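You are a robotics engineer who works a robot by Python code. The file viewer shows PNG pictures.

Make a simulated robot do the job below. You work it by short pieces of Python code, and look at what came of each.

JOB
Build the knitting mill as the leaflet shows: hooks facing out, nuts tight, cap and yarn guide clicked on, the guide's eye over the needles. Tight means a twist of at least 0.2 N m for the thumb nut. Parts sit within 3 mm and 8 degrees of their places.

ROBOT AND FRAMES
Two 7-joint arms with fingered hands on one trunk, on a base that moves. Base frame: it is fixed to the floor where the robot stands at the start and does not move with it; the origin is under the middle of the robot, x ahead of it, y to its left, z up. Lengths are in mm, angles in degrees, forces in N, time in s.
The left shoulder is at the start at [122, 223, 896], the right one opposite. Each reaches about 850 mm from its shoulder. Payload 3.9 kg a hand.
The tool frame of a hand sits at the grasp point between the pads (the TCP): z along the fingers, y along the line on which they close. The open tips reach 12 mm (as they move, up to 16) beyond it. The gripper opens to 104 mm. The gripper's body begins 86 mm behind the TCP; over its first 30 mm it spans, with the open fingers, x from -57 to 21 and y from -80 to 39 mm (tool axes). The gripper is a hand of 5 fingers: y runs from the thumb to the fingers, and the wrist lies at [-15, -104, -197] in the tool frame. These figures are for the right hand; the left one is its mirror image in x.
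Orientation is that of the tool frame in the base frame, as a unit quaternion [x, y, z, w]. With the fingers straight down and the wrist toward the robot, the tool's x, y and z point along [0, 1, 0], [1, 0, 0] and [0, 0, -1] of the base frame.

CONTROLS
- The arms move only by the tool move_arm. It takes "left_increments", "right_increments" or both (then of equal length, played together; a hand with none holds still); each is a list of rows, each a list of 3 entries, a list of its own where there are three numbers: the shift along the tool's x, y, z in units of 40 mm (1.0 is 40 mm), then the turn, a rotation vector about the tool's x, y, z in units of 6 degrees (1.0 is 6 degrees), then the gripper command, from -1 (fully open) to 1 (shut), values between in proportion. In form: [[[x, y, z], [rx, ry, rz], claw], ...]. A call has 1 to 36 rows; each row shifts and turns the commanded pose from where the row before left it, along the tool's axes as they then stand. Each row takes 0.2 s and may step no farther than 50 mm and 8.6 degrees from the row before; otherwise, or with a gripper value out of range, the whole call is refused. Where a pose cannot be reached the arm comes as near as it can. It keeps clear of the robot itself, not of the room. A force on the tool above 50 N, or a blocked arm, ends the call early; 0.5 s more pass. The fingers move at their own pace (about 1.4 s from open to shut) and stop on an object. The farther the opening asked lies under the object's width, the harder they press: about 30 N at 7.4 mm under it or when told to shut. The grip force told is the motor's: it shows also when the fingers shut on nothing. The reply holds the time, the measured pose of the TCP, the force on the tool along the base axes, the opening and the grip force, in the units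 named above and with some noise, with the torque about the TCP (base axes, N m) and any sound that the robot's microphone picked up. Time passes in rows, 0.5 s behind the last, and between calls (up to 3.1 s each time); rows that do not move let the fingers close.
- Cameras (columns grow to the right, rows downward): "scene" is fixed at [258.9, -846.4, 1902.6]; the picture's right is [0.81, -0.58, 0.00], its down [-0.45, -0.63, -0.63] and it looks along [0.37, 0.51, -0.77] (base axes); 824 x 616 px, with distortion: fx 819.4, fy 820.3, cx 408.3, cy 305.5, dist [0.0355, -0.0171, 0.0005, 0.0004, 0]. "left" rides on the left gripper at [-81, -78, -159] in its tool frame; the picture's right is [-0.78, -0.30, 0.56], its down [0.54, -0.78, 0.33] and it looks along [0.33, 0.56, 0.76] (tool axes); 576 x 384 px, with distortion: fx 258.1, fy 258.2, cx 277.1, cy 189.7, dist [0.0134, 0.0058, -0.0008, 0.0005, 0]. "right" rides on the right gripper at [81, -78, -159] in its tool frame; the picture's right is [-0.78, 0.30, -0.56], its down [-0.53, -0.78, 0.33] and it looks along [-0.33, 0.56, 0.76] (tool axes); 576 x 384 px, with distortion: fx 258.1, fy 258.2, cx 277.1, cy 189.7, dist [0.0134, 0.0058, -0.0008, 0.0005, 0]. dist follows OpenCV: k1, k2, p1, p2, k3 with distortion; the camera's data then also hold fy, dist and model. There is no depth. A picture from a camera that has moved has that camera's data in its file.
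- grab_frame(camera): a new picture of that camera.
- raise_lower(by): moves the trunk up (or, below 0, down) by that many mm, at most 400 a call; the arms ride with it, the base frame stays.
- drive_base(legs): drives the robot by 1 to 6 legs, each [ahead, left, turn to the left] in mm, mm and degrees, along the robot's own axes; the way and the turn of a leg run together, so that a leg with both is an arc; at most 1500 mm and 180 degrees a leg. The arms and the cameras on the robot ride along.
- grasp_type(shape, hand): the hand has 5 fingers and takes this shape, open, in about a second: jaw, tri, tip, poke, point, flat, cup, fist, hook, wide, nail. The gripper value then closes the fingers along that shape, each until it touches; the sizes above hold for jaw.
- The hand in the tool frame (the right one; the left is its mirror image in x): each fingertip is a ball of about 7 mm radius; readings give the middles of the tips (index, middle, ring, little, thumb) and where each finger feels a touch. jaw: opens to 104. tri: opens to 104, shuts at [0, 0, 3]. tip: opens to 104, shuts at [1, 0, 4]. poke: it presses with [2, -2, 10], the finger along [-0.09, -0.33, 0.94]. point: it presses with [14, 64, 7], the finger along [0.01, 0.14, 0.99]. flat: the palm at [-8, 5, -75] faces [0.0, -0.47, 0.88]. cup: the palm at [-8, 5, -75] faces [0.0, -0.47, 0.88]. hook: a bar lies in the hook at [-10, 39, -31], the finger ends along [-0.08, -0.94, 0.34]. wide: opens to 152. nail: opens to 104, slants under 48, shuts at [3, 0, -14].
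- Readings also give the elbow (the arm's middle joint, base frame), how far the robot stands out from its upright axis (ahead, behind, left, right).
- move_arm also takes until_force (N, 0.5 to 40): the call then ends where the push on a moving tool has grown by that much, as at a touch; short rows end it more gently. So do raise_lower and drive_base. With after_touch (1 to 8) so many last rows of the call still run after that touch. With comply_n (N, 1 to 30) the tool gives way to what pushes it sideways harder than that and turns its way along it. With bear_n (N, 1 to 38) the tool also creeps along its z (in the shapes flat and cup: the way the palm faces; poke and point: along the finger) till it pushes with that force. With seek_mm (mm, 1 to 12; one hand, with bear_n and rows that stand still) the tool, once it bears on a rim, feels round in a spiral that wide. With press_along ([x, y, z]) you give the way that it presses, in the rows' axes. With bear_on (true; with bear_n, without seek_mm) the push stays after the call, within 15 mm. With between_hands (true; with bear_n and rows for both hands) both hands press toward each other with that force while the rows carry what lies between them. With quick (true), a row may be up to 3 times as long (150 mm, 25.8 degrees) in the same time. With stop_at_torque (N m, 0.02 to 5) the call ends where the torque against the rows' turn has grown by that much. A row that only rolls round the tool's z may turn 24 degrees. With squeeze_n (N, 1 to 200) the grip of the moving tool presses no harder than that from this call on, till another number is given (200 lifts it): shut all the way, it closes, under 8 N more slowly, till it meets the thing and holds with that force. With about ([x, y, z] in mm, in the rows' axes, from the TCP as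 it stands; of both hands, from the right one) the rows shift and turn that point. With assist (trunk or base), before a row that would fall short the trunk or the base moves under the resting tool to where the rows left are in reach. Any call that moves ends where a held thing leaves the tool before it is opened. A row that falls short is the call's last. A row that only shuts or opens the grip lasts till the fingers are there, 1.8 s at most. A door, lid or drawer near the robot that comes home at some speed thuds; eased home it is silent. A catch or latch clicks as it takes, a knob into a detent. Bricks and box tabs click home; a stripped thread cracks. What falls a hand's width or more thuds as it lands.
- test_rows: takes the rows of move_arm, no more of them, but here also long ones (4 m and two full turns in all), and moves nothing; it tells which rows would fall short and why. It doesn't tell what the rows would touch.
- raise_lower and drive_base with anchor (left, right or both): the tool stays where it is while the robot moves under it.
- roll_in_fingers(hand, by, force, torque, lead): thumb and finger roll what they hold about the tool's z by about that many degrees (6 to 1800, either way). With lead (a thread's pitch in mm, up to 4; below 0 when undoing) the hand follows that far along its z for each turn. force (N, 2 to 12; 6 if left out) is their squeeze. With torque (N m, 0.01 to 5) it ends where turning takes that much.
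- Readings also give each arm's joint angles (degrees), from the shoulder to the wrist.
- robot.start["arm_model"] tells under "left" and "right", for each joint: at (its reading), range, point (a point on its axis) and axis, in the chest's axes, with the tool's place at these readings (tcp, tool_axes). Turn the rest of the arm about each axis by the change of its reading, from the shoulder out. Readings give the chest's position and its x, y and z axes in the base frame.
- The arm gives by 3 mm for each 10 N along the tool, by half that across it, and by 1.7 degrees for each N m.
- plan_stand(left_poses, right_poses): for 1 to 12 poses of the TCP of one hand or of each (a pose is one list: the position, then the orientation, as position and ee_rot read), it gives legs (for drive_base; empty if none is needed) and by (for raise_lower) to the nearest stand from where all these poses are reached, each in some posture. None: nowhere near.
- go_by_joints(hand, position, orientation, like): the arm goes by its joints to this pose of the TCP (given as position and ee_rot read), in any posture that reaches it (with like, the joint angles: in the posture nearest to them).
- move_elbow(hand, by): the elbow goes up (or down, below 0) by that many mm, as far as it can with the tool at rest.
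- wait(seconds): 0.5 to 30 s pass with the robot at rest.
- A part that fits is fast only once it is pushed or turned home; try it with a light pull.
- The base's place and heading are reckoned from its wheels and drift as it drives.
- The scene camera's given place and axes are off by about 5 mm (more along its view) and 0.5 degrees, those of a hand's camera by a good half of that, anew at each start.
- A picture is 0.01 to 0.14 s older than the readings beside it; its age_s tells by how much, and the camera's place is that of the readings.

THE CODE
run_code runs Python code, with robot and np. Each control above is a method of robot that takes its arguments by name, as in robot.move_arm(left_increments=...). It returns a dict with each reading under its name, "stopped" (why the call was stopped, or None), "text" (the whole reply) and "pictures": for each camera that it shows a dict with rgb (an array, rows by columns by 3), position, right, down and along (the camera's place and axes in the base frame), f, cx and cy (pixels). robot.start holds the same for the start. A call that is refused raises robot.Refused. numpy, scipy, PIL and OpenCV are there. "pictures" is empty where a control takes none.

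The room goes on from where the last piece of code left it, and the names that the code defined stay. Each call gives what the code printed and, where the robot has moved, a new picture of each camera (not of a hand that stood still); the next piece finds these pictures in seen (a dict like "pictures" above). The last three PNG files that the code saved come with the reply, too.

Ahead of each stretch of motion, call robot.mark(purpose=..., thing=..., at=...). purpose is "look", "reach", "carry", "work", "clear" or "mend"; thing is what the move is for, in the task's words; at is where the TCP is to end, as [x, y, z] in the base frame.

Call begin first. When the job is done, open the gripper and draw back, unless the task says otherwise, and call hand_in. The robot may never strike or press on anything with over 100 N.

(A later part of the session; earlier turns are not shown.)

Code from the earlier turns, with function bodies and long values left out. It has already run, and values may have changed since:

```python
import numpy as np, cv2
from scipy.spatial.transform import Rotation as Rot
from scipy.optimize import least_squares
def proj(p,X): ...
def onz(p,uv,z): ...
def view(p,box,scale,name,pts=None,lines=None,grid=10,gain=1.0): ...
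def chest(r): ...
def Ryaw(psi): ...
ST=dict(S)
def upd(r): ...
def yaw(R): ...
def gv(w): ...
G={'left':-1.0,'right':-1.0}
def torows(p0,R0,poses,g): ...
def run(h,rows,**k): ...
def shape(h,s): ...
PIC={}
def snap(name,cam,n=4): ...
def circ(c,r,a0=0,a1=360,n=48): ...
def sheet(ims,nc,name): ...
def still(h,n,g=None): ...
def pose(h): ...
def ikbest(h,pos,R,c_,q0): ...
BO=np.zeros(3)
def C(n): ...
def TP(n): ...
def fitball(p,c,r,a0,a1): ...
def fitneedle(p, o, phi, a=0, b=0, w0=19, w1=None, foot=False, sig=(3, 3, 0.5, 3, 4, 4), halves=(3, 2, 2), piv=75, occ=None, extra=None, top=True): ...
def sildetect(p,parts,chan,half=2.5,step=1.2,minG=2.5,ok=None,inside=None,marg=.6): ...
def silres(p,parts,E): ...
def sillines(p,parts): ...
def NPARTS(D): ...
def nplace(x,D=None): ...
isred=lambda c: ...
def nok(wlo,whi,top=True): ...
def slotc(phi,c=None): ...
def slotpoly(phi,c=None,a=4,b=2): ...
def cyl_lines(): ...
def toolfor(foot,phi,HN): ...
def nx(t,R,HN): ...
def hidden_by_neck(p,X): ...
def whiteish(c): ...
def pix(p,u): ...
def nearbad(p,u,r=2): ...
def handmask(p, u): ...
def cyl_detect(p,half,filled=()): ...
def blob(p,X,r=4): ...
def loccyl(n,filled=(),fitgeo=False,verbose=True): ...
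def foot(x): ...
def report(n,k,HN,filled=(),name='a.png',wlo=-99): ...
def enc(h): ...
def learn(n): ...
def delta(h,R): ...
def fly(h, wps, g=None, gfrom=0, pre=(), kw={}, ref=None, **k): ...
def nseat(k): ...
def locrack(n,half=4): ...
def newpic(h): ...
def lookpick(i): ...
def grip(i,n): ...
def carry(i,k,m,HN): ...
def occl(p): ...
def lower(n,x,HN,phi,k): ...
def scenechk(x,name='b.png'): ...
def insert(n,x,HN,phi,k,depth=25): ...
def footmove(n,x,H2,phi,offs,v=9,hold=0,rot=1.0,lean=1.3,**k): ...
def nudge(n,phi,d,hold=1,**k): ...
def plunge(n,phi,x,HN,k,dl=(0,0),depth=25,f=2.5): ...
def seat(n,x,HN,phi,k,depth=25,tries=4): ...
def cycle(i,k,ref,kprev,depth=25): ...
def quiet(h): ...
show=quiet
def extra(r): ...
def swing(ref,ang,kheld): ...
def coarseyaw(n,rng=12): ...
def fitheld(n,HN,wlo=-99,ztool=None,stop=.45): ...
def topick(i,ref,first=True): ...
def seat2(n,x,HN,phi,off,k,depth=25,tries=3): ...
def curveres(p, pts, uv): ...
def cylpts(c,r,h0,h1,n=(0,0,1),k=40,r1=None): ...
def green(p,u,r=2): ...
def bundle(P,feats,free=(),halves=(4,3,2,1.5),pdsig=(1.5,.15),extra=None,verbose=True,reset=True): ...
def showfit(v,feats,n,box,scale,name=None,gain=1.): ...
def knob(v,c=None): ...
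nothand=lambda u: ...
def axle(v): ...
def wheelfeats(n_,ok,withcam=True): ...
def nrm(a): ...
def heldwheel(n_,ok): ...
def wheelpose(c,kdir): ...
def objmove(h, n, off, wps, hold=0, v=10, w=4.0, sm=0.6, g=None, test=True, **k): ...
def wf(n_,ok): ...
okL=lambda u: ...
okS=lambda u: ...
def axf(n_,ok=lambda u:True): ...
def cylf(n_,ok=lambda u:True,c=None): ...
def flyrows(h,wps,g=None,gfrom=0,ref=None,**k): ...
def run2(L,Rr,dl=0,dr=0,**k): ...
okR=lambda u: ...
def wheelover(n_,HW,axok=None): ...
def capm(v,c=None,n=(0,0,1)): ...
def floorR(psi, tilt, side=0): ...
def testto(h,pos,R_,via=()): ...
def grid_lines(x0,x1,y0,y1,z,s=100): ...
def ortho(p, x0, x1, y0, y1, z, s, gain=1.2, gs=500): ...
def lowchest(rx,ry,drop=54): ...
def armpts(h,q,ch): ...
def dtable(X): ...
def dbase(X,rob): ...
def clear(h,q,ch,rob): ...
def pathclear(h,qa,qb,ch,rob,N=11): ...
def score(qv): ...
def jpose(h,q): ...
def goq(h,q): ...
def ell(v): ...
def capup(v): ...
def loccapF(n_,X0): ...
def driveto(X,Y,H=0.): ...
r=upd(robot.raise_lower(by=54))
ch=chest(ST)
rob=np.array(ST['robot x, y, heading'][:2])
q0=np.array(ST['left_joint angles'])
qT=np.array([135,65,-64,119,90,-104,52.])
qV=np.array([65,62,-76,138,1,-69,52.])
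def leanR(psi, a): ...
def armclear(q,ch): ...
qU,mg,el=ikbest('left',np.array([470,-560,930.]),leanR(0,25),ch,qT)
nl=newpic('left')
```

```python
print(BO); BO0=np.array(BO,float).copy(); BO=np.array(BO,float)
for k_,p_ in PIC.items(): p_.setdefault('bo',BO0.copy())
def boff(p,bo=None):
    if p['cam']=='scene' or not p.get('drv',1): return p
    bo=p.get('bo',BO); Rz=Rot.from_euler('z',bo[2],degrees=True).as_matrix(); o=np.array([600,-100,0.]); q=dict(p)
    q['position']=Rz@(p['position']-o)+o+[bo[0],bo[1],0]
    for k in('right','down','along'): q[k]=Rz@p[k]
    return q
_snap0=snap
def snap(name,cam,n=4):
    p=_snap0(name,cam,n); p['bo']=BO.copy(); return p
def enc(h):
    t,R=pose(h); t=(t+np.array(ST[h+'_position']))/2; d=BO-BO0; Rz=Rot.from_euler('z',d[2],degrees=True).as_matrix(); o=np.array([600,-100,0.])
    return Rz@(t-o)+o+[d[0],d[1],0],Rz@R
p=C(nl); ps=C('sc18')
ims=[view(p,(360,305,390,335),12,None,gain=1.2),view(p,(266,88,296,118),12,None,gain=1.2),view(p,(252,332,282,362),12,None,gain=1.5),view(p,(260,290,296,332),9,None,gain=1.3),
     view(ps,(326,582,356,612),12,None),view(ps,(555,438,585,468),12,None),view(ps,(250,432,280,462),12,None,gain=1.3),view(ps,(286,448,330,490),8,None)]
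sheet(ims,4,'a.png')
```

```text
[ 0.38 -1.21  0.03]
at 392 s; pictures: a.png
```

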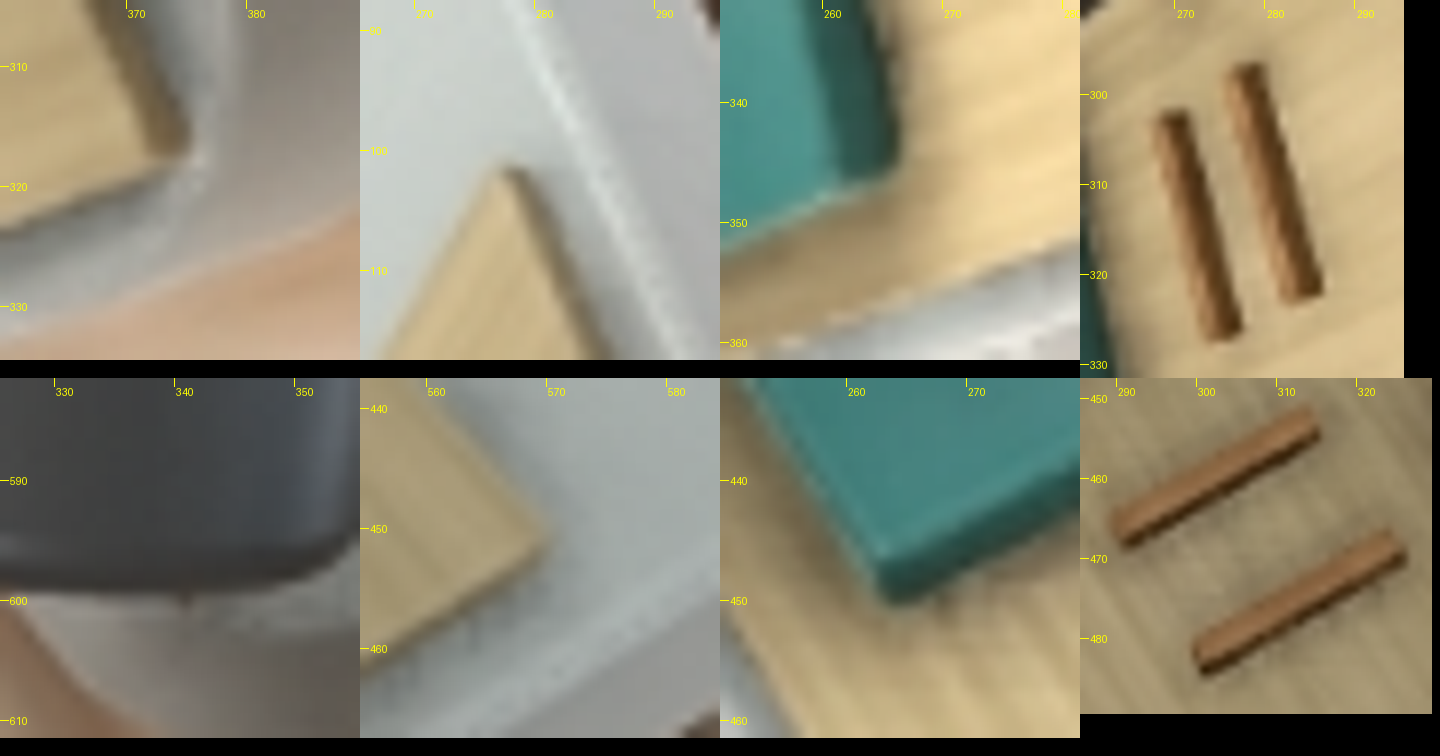

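```python
ps=C('sc19')
obs=[((340.6,598.0),760,(372.3,318.2)),((569.6,450.2),760.5,(276.8,101.2)),((262.8,447.3),778.5,(261.0,347.5)),((264,450.3),759.5,(266.3,345.8)),((315.2,453.6),762,(270.2,302.3)),((326,469.4),762,(278.3,297))]
def f(b):
    PIC[nl]['bo']=b; q=C(nl); return np.concatenate([proj(q,onz(ps,np.array(a),z))[0]-u for a,z,u in obs])
o=least_squares(f,BO0); BO=o.x.copy(); PIC[nl]['bo']=BO.copy(); print(BO,o.fun.round(1),[onz(ps,np.array(a),z).round(1) for a,z,u in obs[:3]])
print(enc('left')[0],yaw(enc('left')[1]))
spot=np.array([565,-372,777.])
for a in(75,70):
    rows=flyrows('left',[([540,-430,880],leanR(0,45)),(spot+[0,-5,45],leanR(0,a)),(spot,leanR(0,a))],v=25,w=6); print(a,len(rows),robot.test_rows(left_increments=rows)['text'])
```

```text
[-0.15 -2.52  0.67] [-1.  -0.   0.9  0.5 -0.4  0.7  1.5 -0.8  0.4  0.1  0.6 -0.3] [array([ 419.5, -467.2,  760. ]), array([ 836.3, -482.8,  760.5]), array([ 444.9, -208.1,  778.5])]
[ 477.65 -563.48  929.87] 0.7303425467843644
75 15 every row is in reach
left fingertips at the last pose, as now bent (base frame): [[571.0, -368.0, 765.0], [570.0, -363.0, 782.0], [554.0, -425.0, 815.0], [552.0, -426.0, 828.0], [545.0, -366.0, 774.0]]
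70 14 every row is in reach
left fingertips at the last pose, as now bent (base frame): [[571.0, -369.0, 765.0], [570.0, -363.0, 782.0], [554.0, -421.0, 821.0], [552.0, -421.0, 834.0], [545.0, -366.0, 774.0]]
at 392 s; pictures: scene
```

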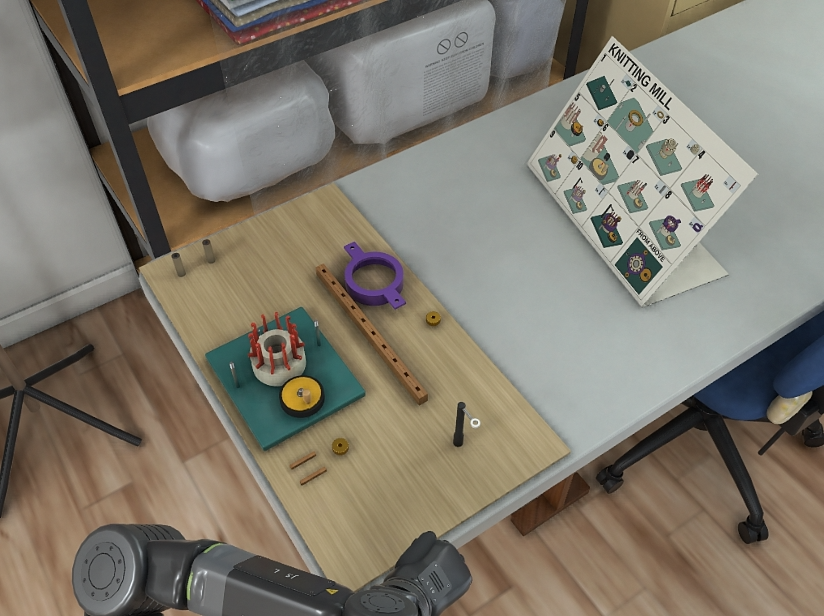

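```python
RLay=leanR(0,73)
fly('left',[([540,-430,880],leanR(0,45)),(spot+[0,-5,48],RLay),(spot+[0,0,25],RLay,10)],v=25,w=6,kw=dict(until_force=8))
print(ST['left_elbow'],armclear(np.array(ST['left_joint angles']),chest(ST)),ST['left_fingertips'])
nl=newpic('left'); snap('sc20','scene',6); view(C('sc20'),(330,440,500,616),5,'a.png',gain=1.3)
```

```text
left [ 562.23 -370.05  800.36] yaw -0.6 F [0.0, -0.3, -0.2] w 10.6 grip 5.0 q [ 134   58 -122  103   21  -89   27] 
  >> left_touch: [[-6.3, 7.9, 4.2], [6.0, 7.0, 7.3], -, -, [-0.7, -8.8, 3.0]]
[220.0, -371.3, 953.6] [(215, 'upper'), (87, 'fore'), (72, 'wrist'), (36, 'cam'), (44, 'hand')] [[-9.1, 10.9, 4.5], [9.0, 11.0, 3.0], [25.6, -5.1, -63.1], [34.9, -6.1, -69.0], [-0.1, -13.9, 3.7]]
at 402 s; pictures: scene, left, a.png
```

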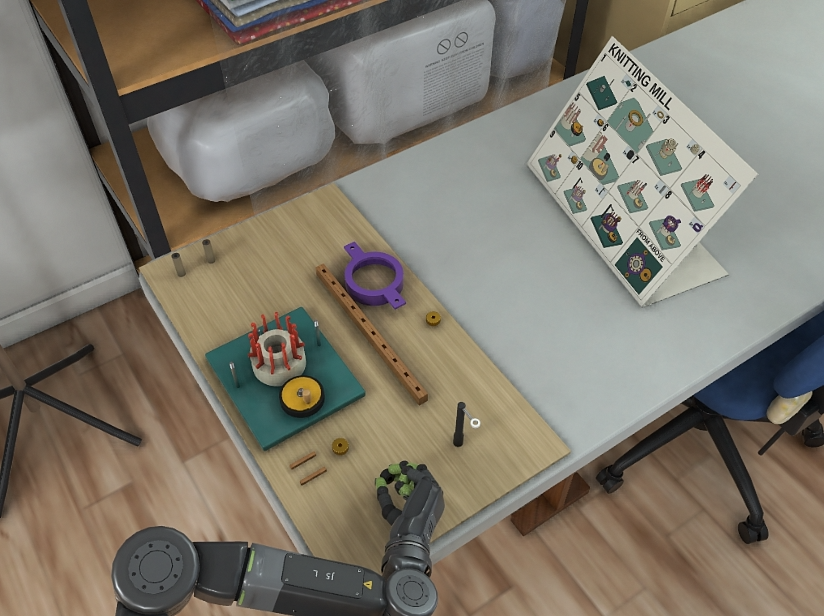

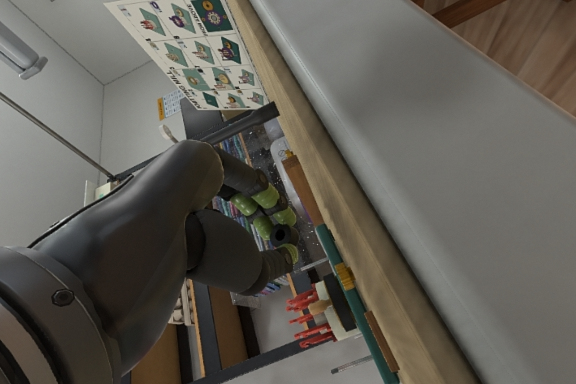

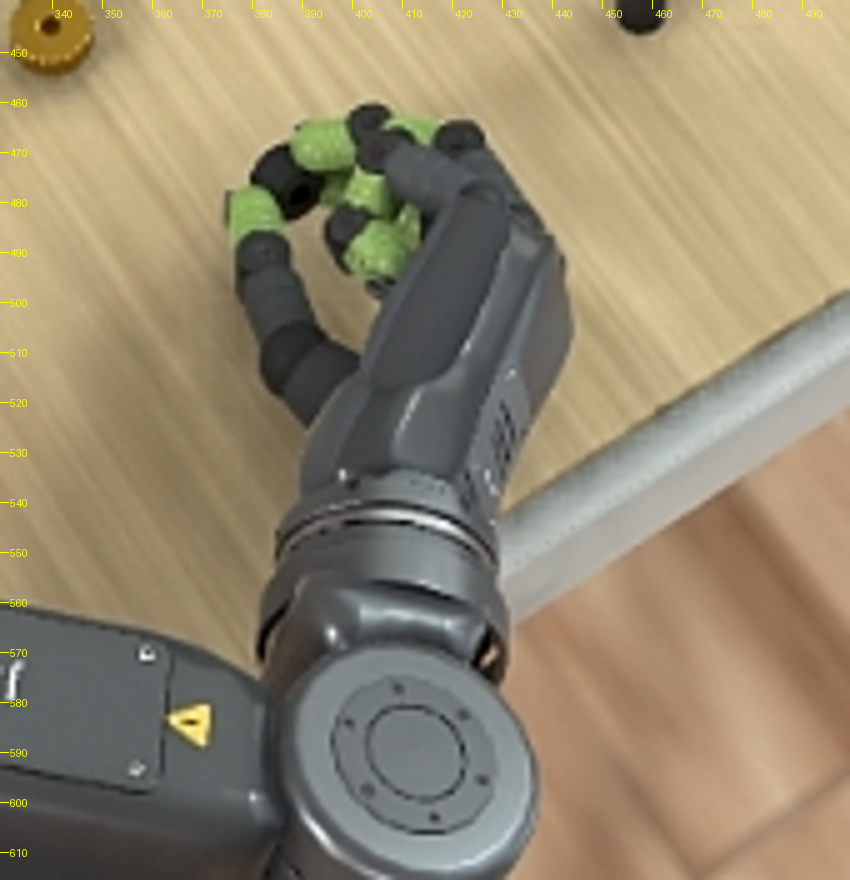

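```python
t,R=enc('left')
run('left',torows(t,R,[(t-[0,0,d],R) for d in(5,10,15,19,22,24,26,28)],G['left']),until_force=2)
print(ST['left_fingertips'])
```

```text
left [ 560.34 -369.55  775.45] yaw -0.6 F [-1.0, -0.6, 2.0] w 11.0 grip 5.6 q [ 132   58 -124  103   20  -89   30] stopped in row 8 (left hand): the force on the tool changed by as much as was asked; the commanded pose now lies on the row's line, as far along as the tool got
  >> left_touch: [[-6.9, 8.4, 4.7], [5.0, 6.4, 3.8], -, -, [-0.1, -8.8, 2.8]]
[[-9.1, 10.9, 4.5], [8.5, 10.7, 2.9], [25.6, -5.1, -63.1], [34.9, -6.1, -69.0], [-0.1, -15.3, 3.1]]
at 405 s; pictures: scene, left
```

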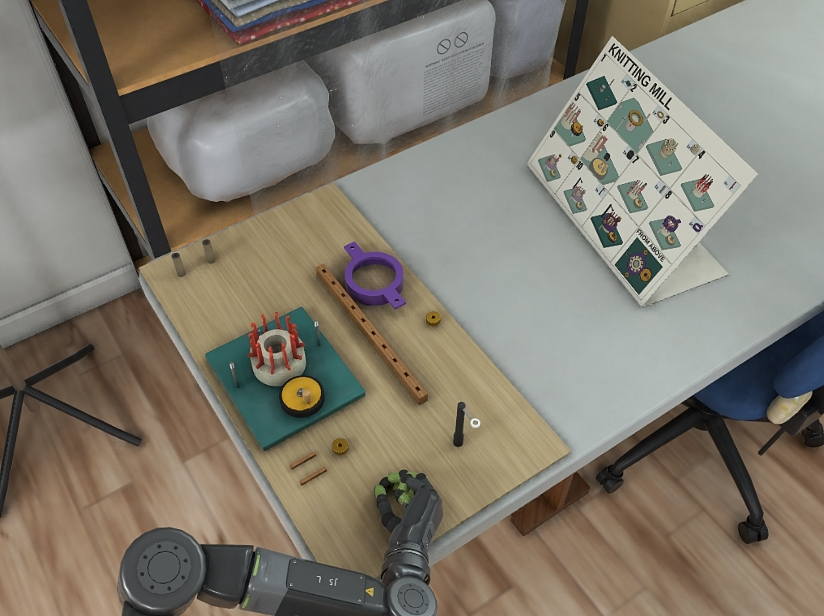

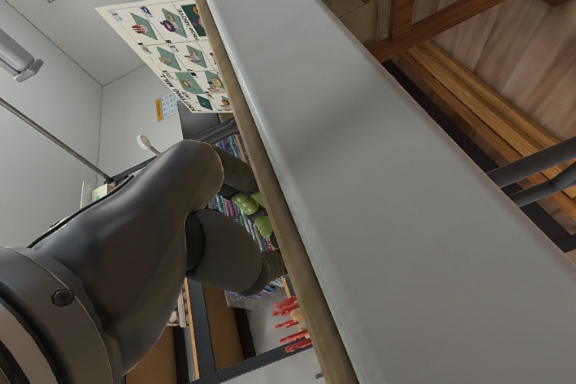

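```python
run('left',still('left',1,gv(22))+still('left',4,gv(22))); print(ST['left_fingertips'])
snap('sc21','scene',8); view(C('sc21'),(360,460,430,530),12,'a.png',gain=1.5)
```

```text
left [ 560.33 -369.44  775.51] yaw -0.6 F [-0.3, -0.8, -0.4] w 21.4 grip 0.0 q [ 132   58 -124  103   20  -89   30] 
  >> left_mean force: [0.03, -0.03, 0.51] | right_mean force: [0.08, -0.06, -0.07]
[[-9.0, 17.1, 3.9], [8.0, 15.7, 3.0], [25.6, -5.1, -63.1], [34.9, -6.1, -69.0], [0.4, -20.6, 2.9]]
at 407 s; pictures: scene, left, a.png
```

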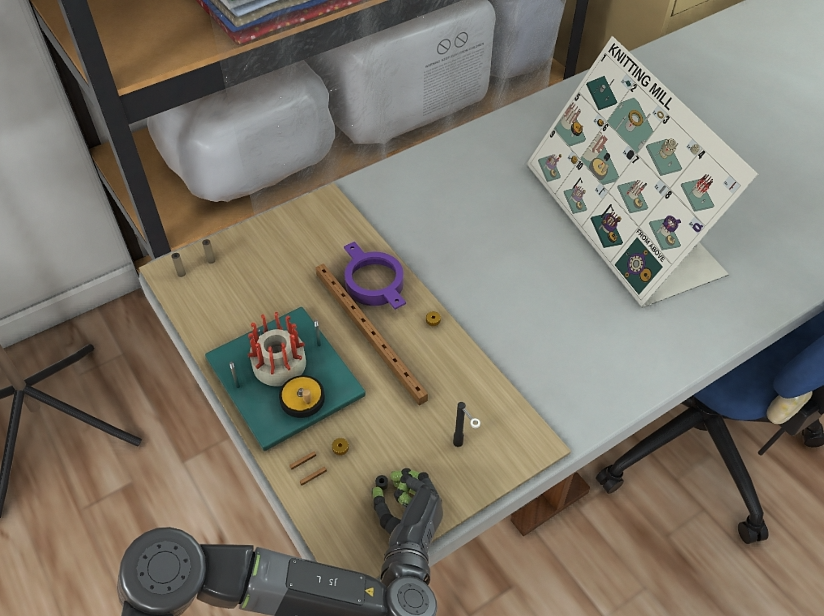

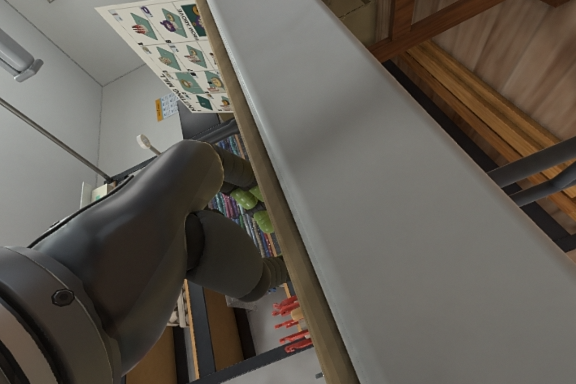

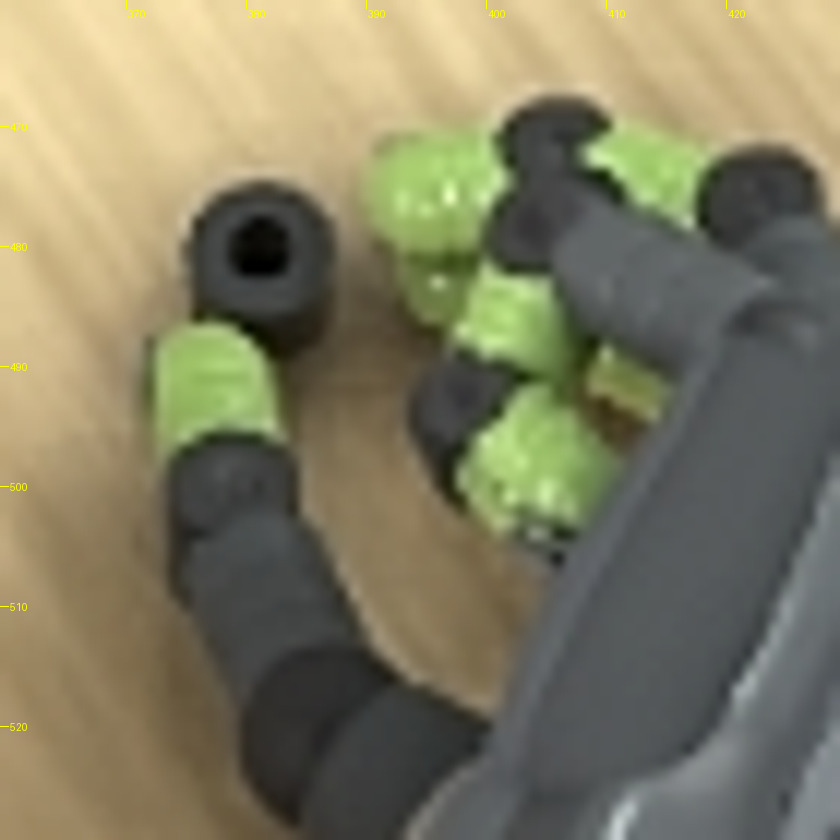

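```python
ps=C('sc21'); X=onz(ps,np.array([381.3,480.2]),774); print(X)
fe=[dict(n='sc21',kind='s',f=capup,chan=[.33,.33,.33],step=1.,ok=lambda u:u[1]<485 or u[0]>384),dict(n='sc21',kind='c',f=lambda v:circ(v['c'],3.4,n=16),half=2)]
v=bundle(dict(c=(X,[3,3,.2])),fe); capT=v['c'].copy()
RS1=leanR(0,60); t,R=enc('left')
tg=capT-[0,0,4]-RS1@np.array([-1,0,3.5]); print(tg)
fly('left',[(t+[2,-3,7],R,5),(tg+[0,-8,14],RS1)],v=8,w=4.5)
shape('left','tip')
n=newpic('left'); snap('sc22','scene',8)
```

```text
[ 563.06 -359.11  774.  ]
   c [ 563.01 -359.05  774.01] +- [0.12 0.14 0.19]
   feats [('sc21', 's', 29, 0.08), ('sc21', 'c', 16, 0.35)]
[ 563.01 -361.58  772.62]
left [ 558.23 -367.31  785.32] yaw -0.5 F [0.4, 0.1, 0.0] w 23.9 grip 0.1 q [ 135   62 -118  103   31  -83   27] 
[[-2.3, 58.9, 1.7], [9.6, -3.8, -42.8], [25.3, -7.1, -54.3], [36.4, -7.5, -62.4], [-0.1, -58.7, 2.2]]
at 409 s; pictures: scene, left
```

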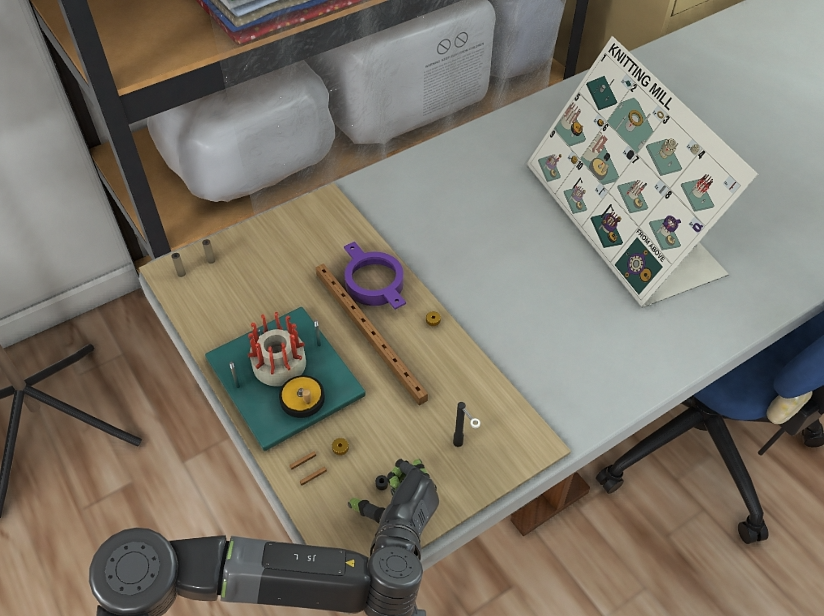

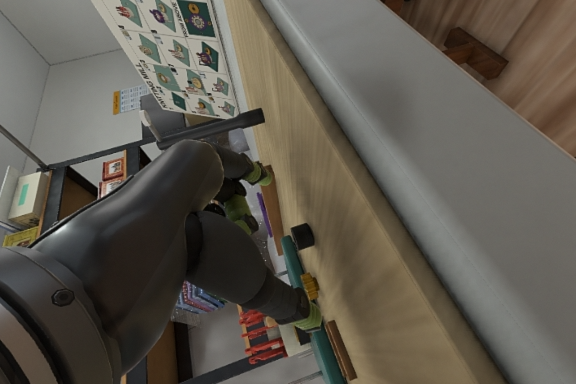

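```python
def capgen(c,a): # c: middle of the cap, a: unit axis toward the closed end
    a=np.array(a,float); a/=np.linalg.norm(a); e=np.cross(a,[.31,.13,.94]); e/=np.linalg.norm(e); f_=np.cross(a,e); an=np.linspace(0,2*np.pi,33)[:-1]; ring=np.cos(an)[:,None]*e+np.sin(an)[:,None]*f_
    return [np.r_[c-7*a+9.2*ring,c+5.3*a+9.2*ring,c+7*a+7.7*ring]]
cmid=capT-[0,0,7]
def loc_by_cap(n_,c,a,ok=lambda u:True):
    fe=[dict(n=n_,kind='s',f=lambda v:capgen(c,a),chan=[.33,.33,.33],step=1.,minG=2,ok=ok)]
    v=bundle(dict(z=(0,1)),fe,free=[n_],halves=(7,5,3,2,1.5),pdsig=(3,.15),verbose=True); t,R=TP(n_); print('cap middle in tool',R.T@(c-t),'true-enc',t-enc(PIC[n_]['cam'])[0])
    u=proj(C(n_),c)[0]; return showfit(v,fe,n_,(int(u[0])-45,int(u[1])-45,int(u[0])+45,int(u[1])+45),8,gain=1.6)
im=loc_by_cap(n,cmid,[0,0,-1]); t,R=TP(n); tips=[t+R@np.array(a) for a in ST['left_fingertips']]
sheet([im,view(C('sc22'),(340,445,430,535),8,None,pts=tips,gain=1.4,lines=sillines(C('sc22'),capgen(cmid,[0,0,-1])))],2,'a.png')
```

```text
z 0.0 +- 1.0
   pd l_119 [-1.4  -2.6  -0.93 -0.    0.04 -0.04]
   feats [('l_119', 's', 58, 0.13)]
cap middle in tool [-9.68  0.15 21.31] true-enc [ 2.91 -3.8   0.66]
at 409 s; pictures: a.png
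```

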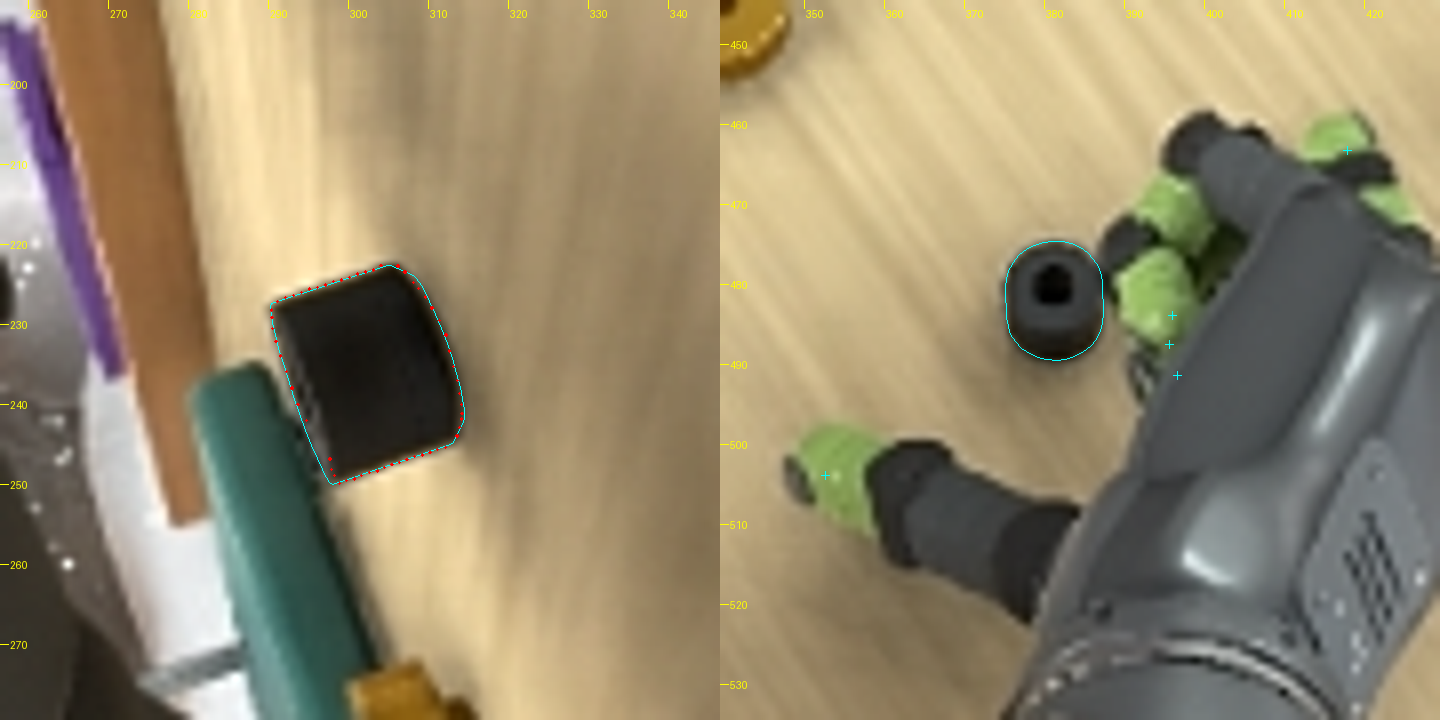

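```python
PIN=np.array([-1.2,0,3.5]); learn(n)
tg=cmid+[0,0,3.2]
objmove('left',n,PIN,[(tg+[0,0,4],R,6),(tg,R,3)],g=gv(27),hold=2,until_force=2)
n=newpic('left'); snap('sc22','scene',8)
def showcap(n_,c,a,ok=lambda u:True):
    im=loc_by_cap(n_,c,a,ok); t,R=TP(n_); tips=[t+R@np.array(a_) for a_ in ST['left_fingertips']]; u=proj(C('sc22'),c)[0]
    print('tips-cap (world)',tips[0]-c,tips[4]-c)
    sheet([im,view(C('sc22'),(int(u[0])-24,int(u[1])-24,int(u[0])+24,int(u[1])+24),15,None,pts=tips,gain=1.4,lines=sillines(C('sc22'),capgen(c,a)))],2,'a.png')
showcap(n,cmid,[0,0,-1])
```

```text
left [ 558.51 -356.07  772.3 ] yaw -0.6 F [0.1, 0.2, -0.1] w 28.0 grip 0.1 q [ 133   63 -118  102   29  -81   28] 
  >> left_mean force: [0.23, -0.26, -0.53] | right_mean force: [-0.01, -0.06, 0.13]
   z 0.0 +- 1.0
   pd l_120 [-0.18 -3.25 -2.9   0.03  0.21 -0.02]
   feats [('l_120', 's', 61, 0.32)]
cap middle in tool [-2.64  0.57  6.42] true-enc [ 1.65 -6.    0.55]
tips-cap (world) [20.04 -1.03  3.59] [-22.96  -1.4    4.7 ]
at 411 s; pictures: scene, left, a.png
```

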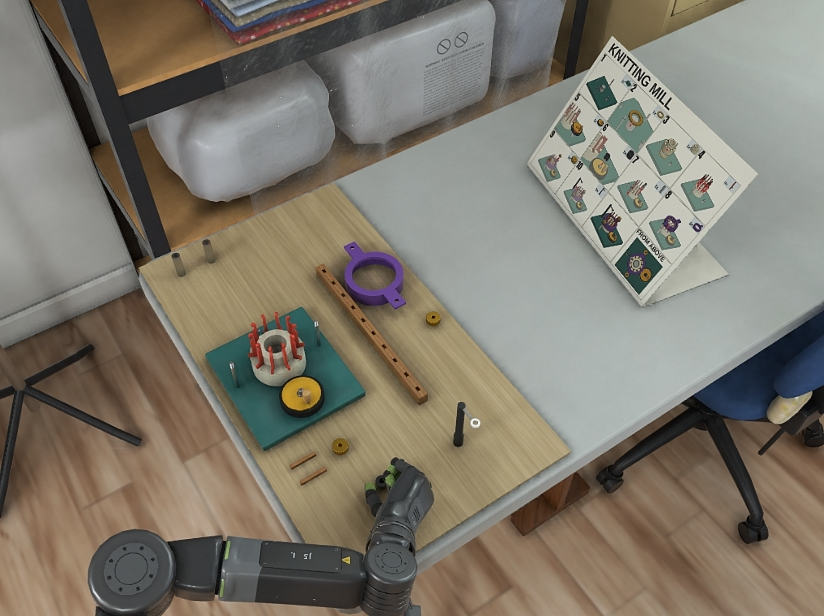

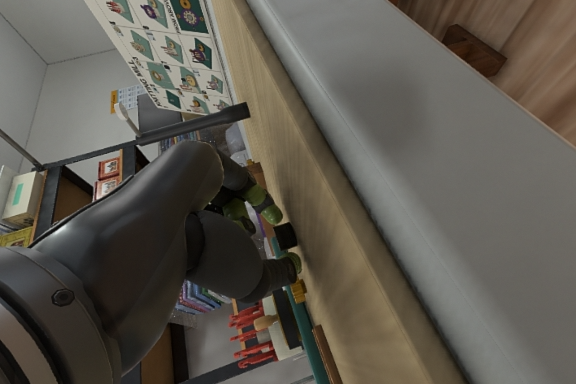

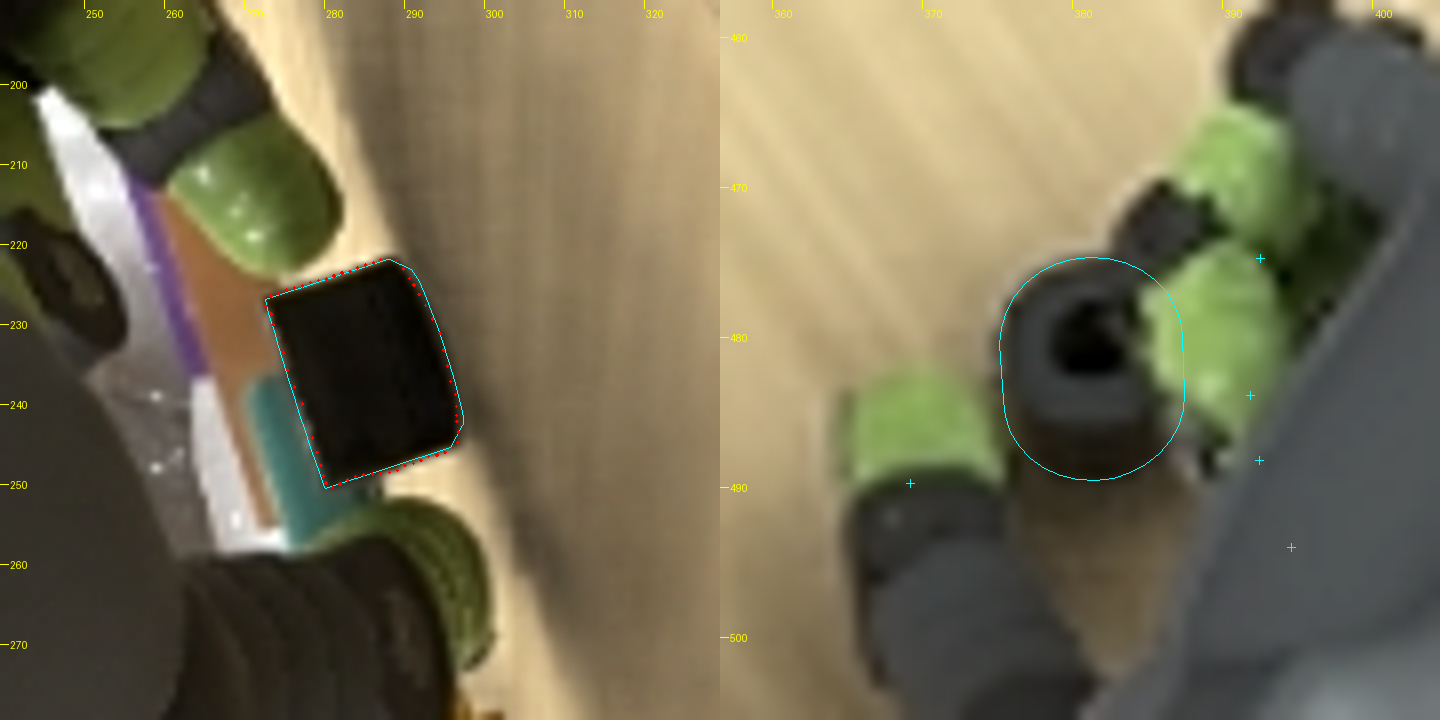

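```python
t,R=TP(n)
run('left',torows(t,R,[(t+[.8,0,-1.4],R)],G['left'])+still('left',1)+still('left',1,1.0),squeeze_n=4)
print(ST['left_fingertips']); n=newpic('left'); snap('sc22','scene',8)
showcap(n,cmid,[0,0,-1],ok=lambda u:u[0]>284 or 232<u[1]<243)
```

```text
left [ 559.54 -355.32  771.71] yaw -0.7 F [0.6, 0.3, -0.1] w 16.8 grip 4.2 q [ 133   63 -118  102   29  -81   28] 
  >> left_mean force: [0.07, -0.23, -0.24] | left_touch: [[-0.9, 9.8, 2.2], -, -, -, [-0.8, -7.3, 1.9]] | right_mean force: [0.0, -0.17, 0.09]
[[-1.1, 15.2, 3.6], [8.3, -4.5, -50.1], [25.1, -7.1, -56.6], [35.6, -8.2, -64.3], [0.0, -14.4, 3.3]]
   z 0.0 +- 1.0
   pd l_121 [ 0.36 -1.1  -8.54  0.    0.03 -0.  ]
   feats [('l_121', 's', 31, 0.26)]
cap middle in tool [-0.8   4.65  8.4 ] true-enc [-2.57 -9.61  0.72]
tips-cap (world) [10.56 -4.32  2.07] [-19.03  -4.01   3.36]
at 413 s; pictures: scene, left, a.png
```

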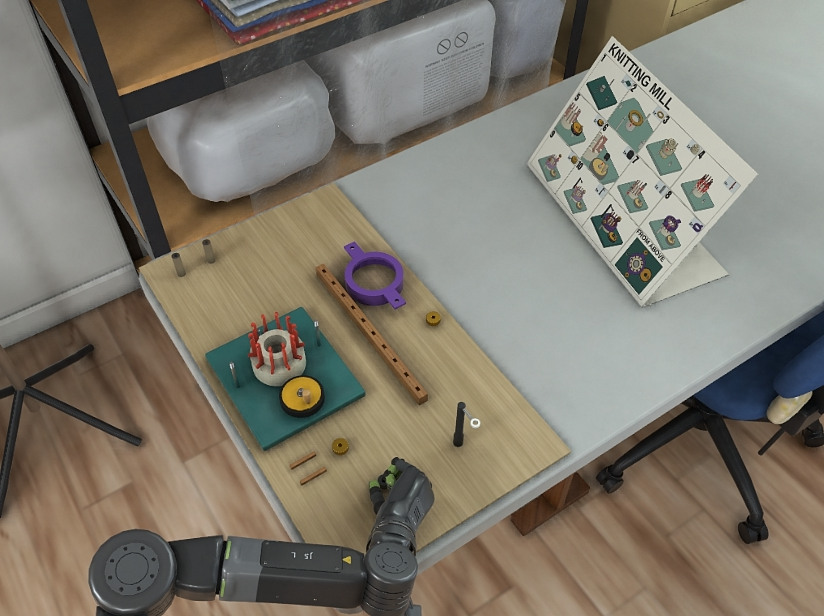

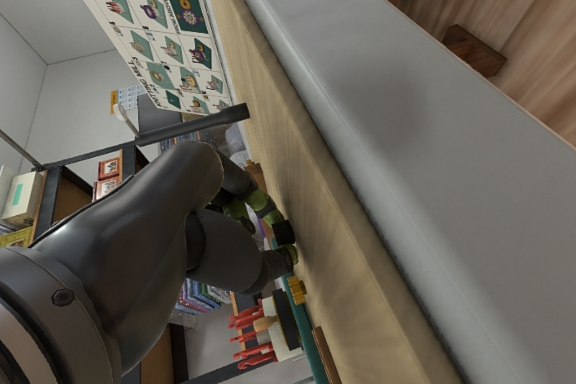

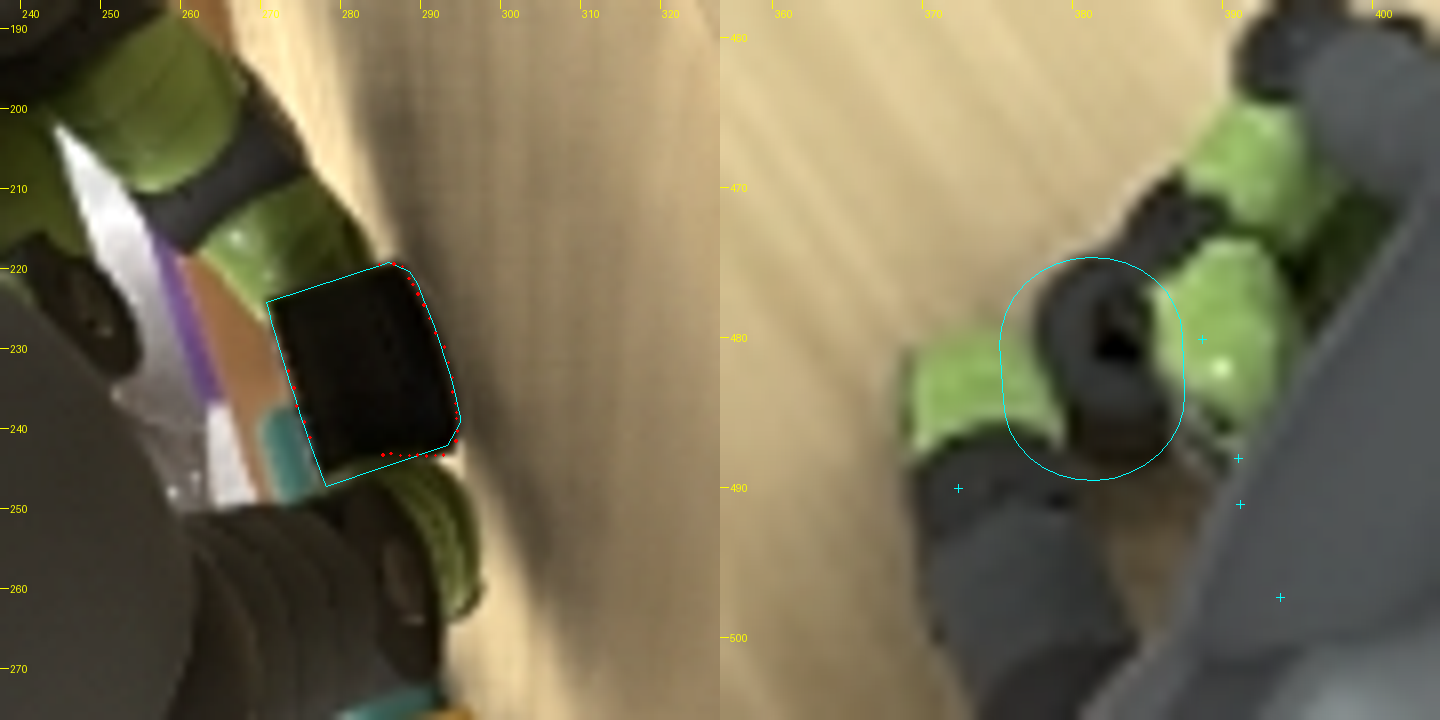

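```python
def rock(a0,a1,lift=7,w=6.,end=3.):
    t,R=enc('left'); P0=t+R@PIN; N=int(np.ceil(abs(a1-a0)/w))+1; ps=[(P0+[0,0,lift*.6]-R@PIN,R)]
    s_=np.linspace(0,1,N+1)[1:]; s_=.65*s_+.35*(s_*s_*(3-2*s_))
    for f_ in s_:
        Ri=R@Rot.from_euler('y',(a1-a0)*f_,degrees=True).as_matrix(); ps.append((P0+[0,0,lift if f_<.85 else end+(lift-end)*(1-f_)/.15]-Ri@PIN,Ri))
    rows=torows(t,R,ps,G['left']); tr=robot.test_rows(left_increments=rows)['text']; assert 'every row' in tr,tr
    return run('left',rows)
robot.mark(purpose='mend',thing='cap',at=[563,-358,774])
rock(60,-31)
print(ST['left_fingertips'])
if ST['left_gripper_width']>13:
    t,R=enc('left'); run('left',torows(t,R,[(t-[0,0,d],R) for d in(1.5,3,4.5,6)],G['left']),until_force=1.5)
n=newpic('left'); snap('sc22','scene',8); view(C(n),(235,190,325,280),9,'a.png',gain=1.6)
```

```text
left [ 560.22 -347.03  775.18] yaw -0.8 F [-0.5, -0.5, 0.0] w 15.9 grip 3.2 q [123  71 -98  53 131 -66 -14] 
  >> left_touch: [[-1.1, 10.3, 2.4], -, -, -, [-1.3, -8.2, 1.9]]
[[-0.1, 14.9, 3.8], [8.2, -3.0, -53.5], [24.4, -6.0, -61.0], [36.4, -6.8, -67.1], [0.0, -14.4, 3.3]]
left [ 560.01 -348.74  772.8 ] yaw -0.8 F [0.4, 0.2, -0.8] w 16.0 grip 3.8 q [123  71 -97  53 131 -66 -14] stopped in row 3 (left hand): the force on the tool changed by as much as was asked; the commanded pose now lies on the row's line, as far along as the tool got
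  >> left_touch: [[-1.3, 10.5, 2.7], -, -, -, [-0.8, -7.9, 2.8]]
at 418 s; pictures: scene, left, a.png
```

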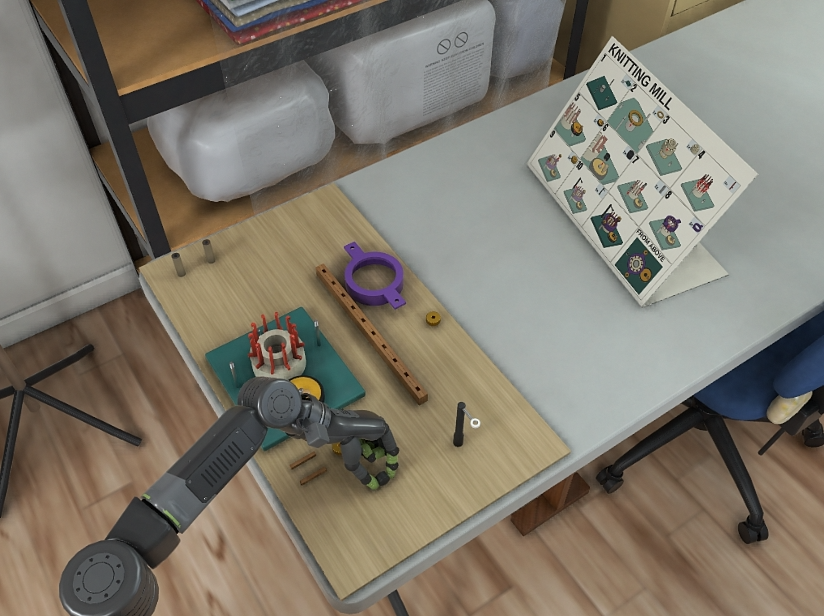

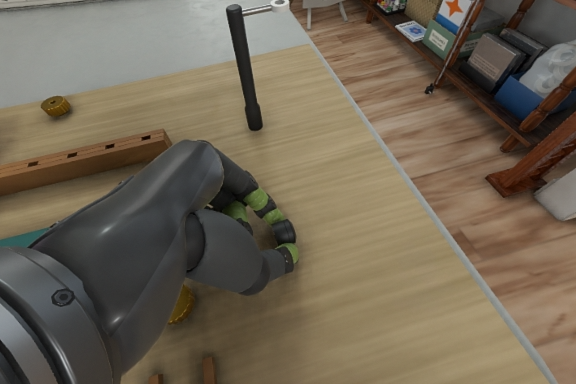

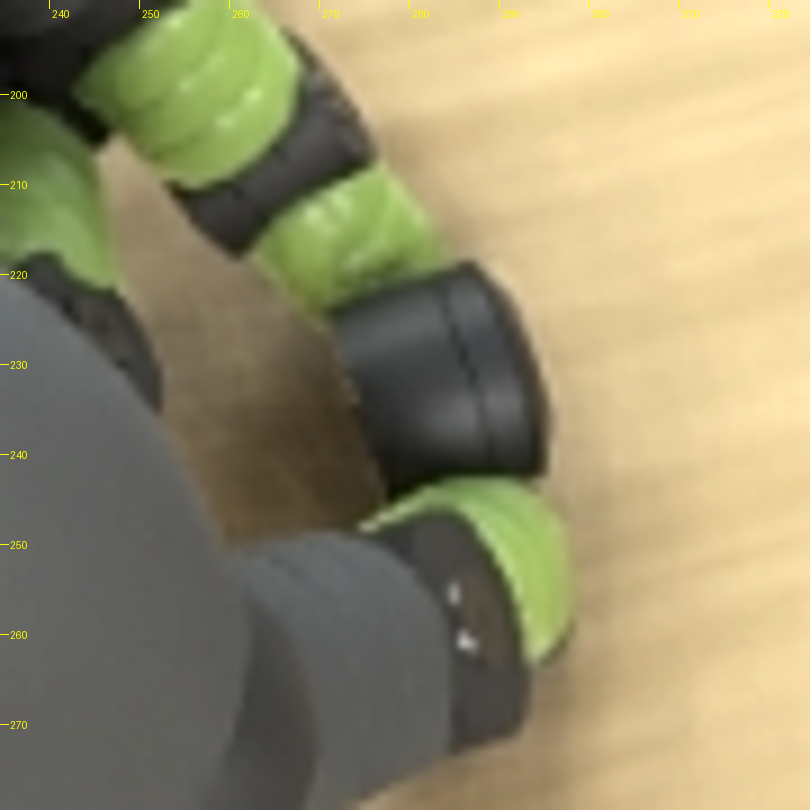

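```python
t,R=enc('left'); run('left',torows(t,R,[(t-[0,0,d],R) for d in(1.2,2.4)],G['left'])+still('left',1),until_force=3)
run('left',still('left',1,gv(23))+still('left',3,gv(23)))
n=newpic('left'); snap('sc22','scene',8); sheet([view(C(n),(235,190,325,280),8,None,gain=1.4),view(C('sc22'),(356,456,404,504),15,None,gain=1.4)],2,'a.png')
```

```text
left [ 558.84 -348.08  772.39] yaw -0.9 F [0.7, -0.7, 0.8] w 16.7 grip 3.5 q [123  70 -97  53 131 -66 -15] stopped in row 3 (left hand): the force on the tool changed by as much as was asked; the commanded pose now lies on the row's line, as far along as the tool got
  >> left_touch: [[-0.9, 9.1, 1.7], -, -, -, [0.4, -9.9, 3.2]]
left [ 558.99 -348.66  774.23] yaw -0.9 F [-0.4, -0.4, 0.1] w 20.7 grip 0.1 q [123  71 -97  53 130 -66 -14] 
  >> left_mean force: [0.22, -0.11, 0.45] | right_mean force: [0.03, -0.08, -0.01]
at 422 s; pictures: scene, left, a.png
```

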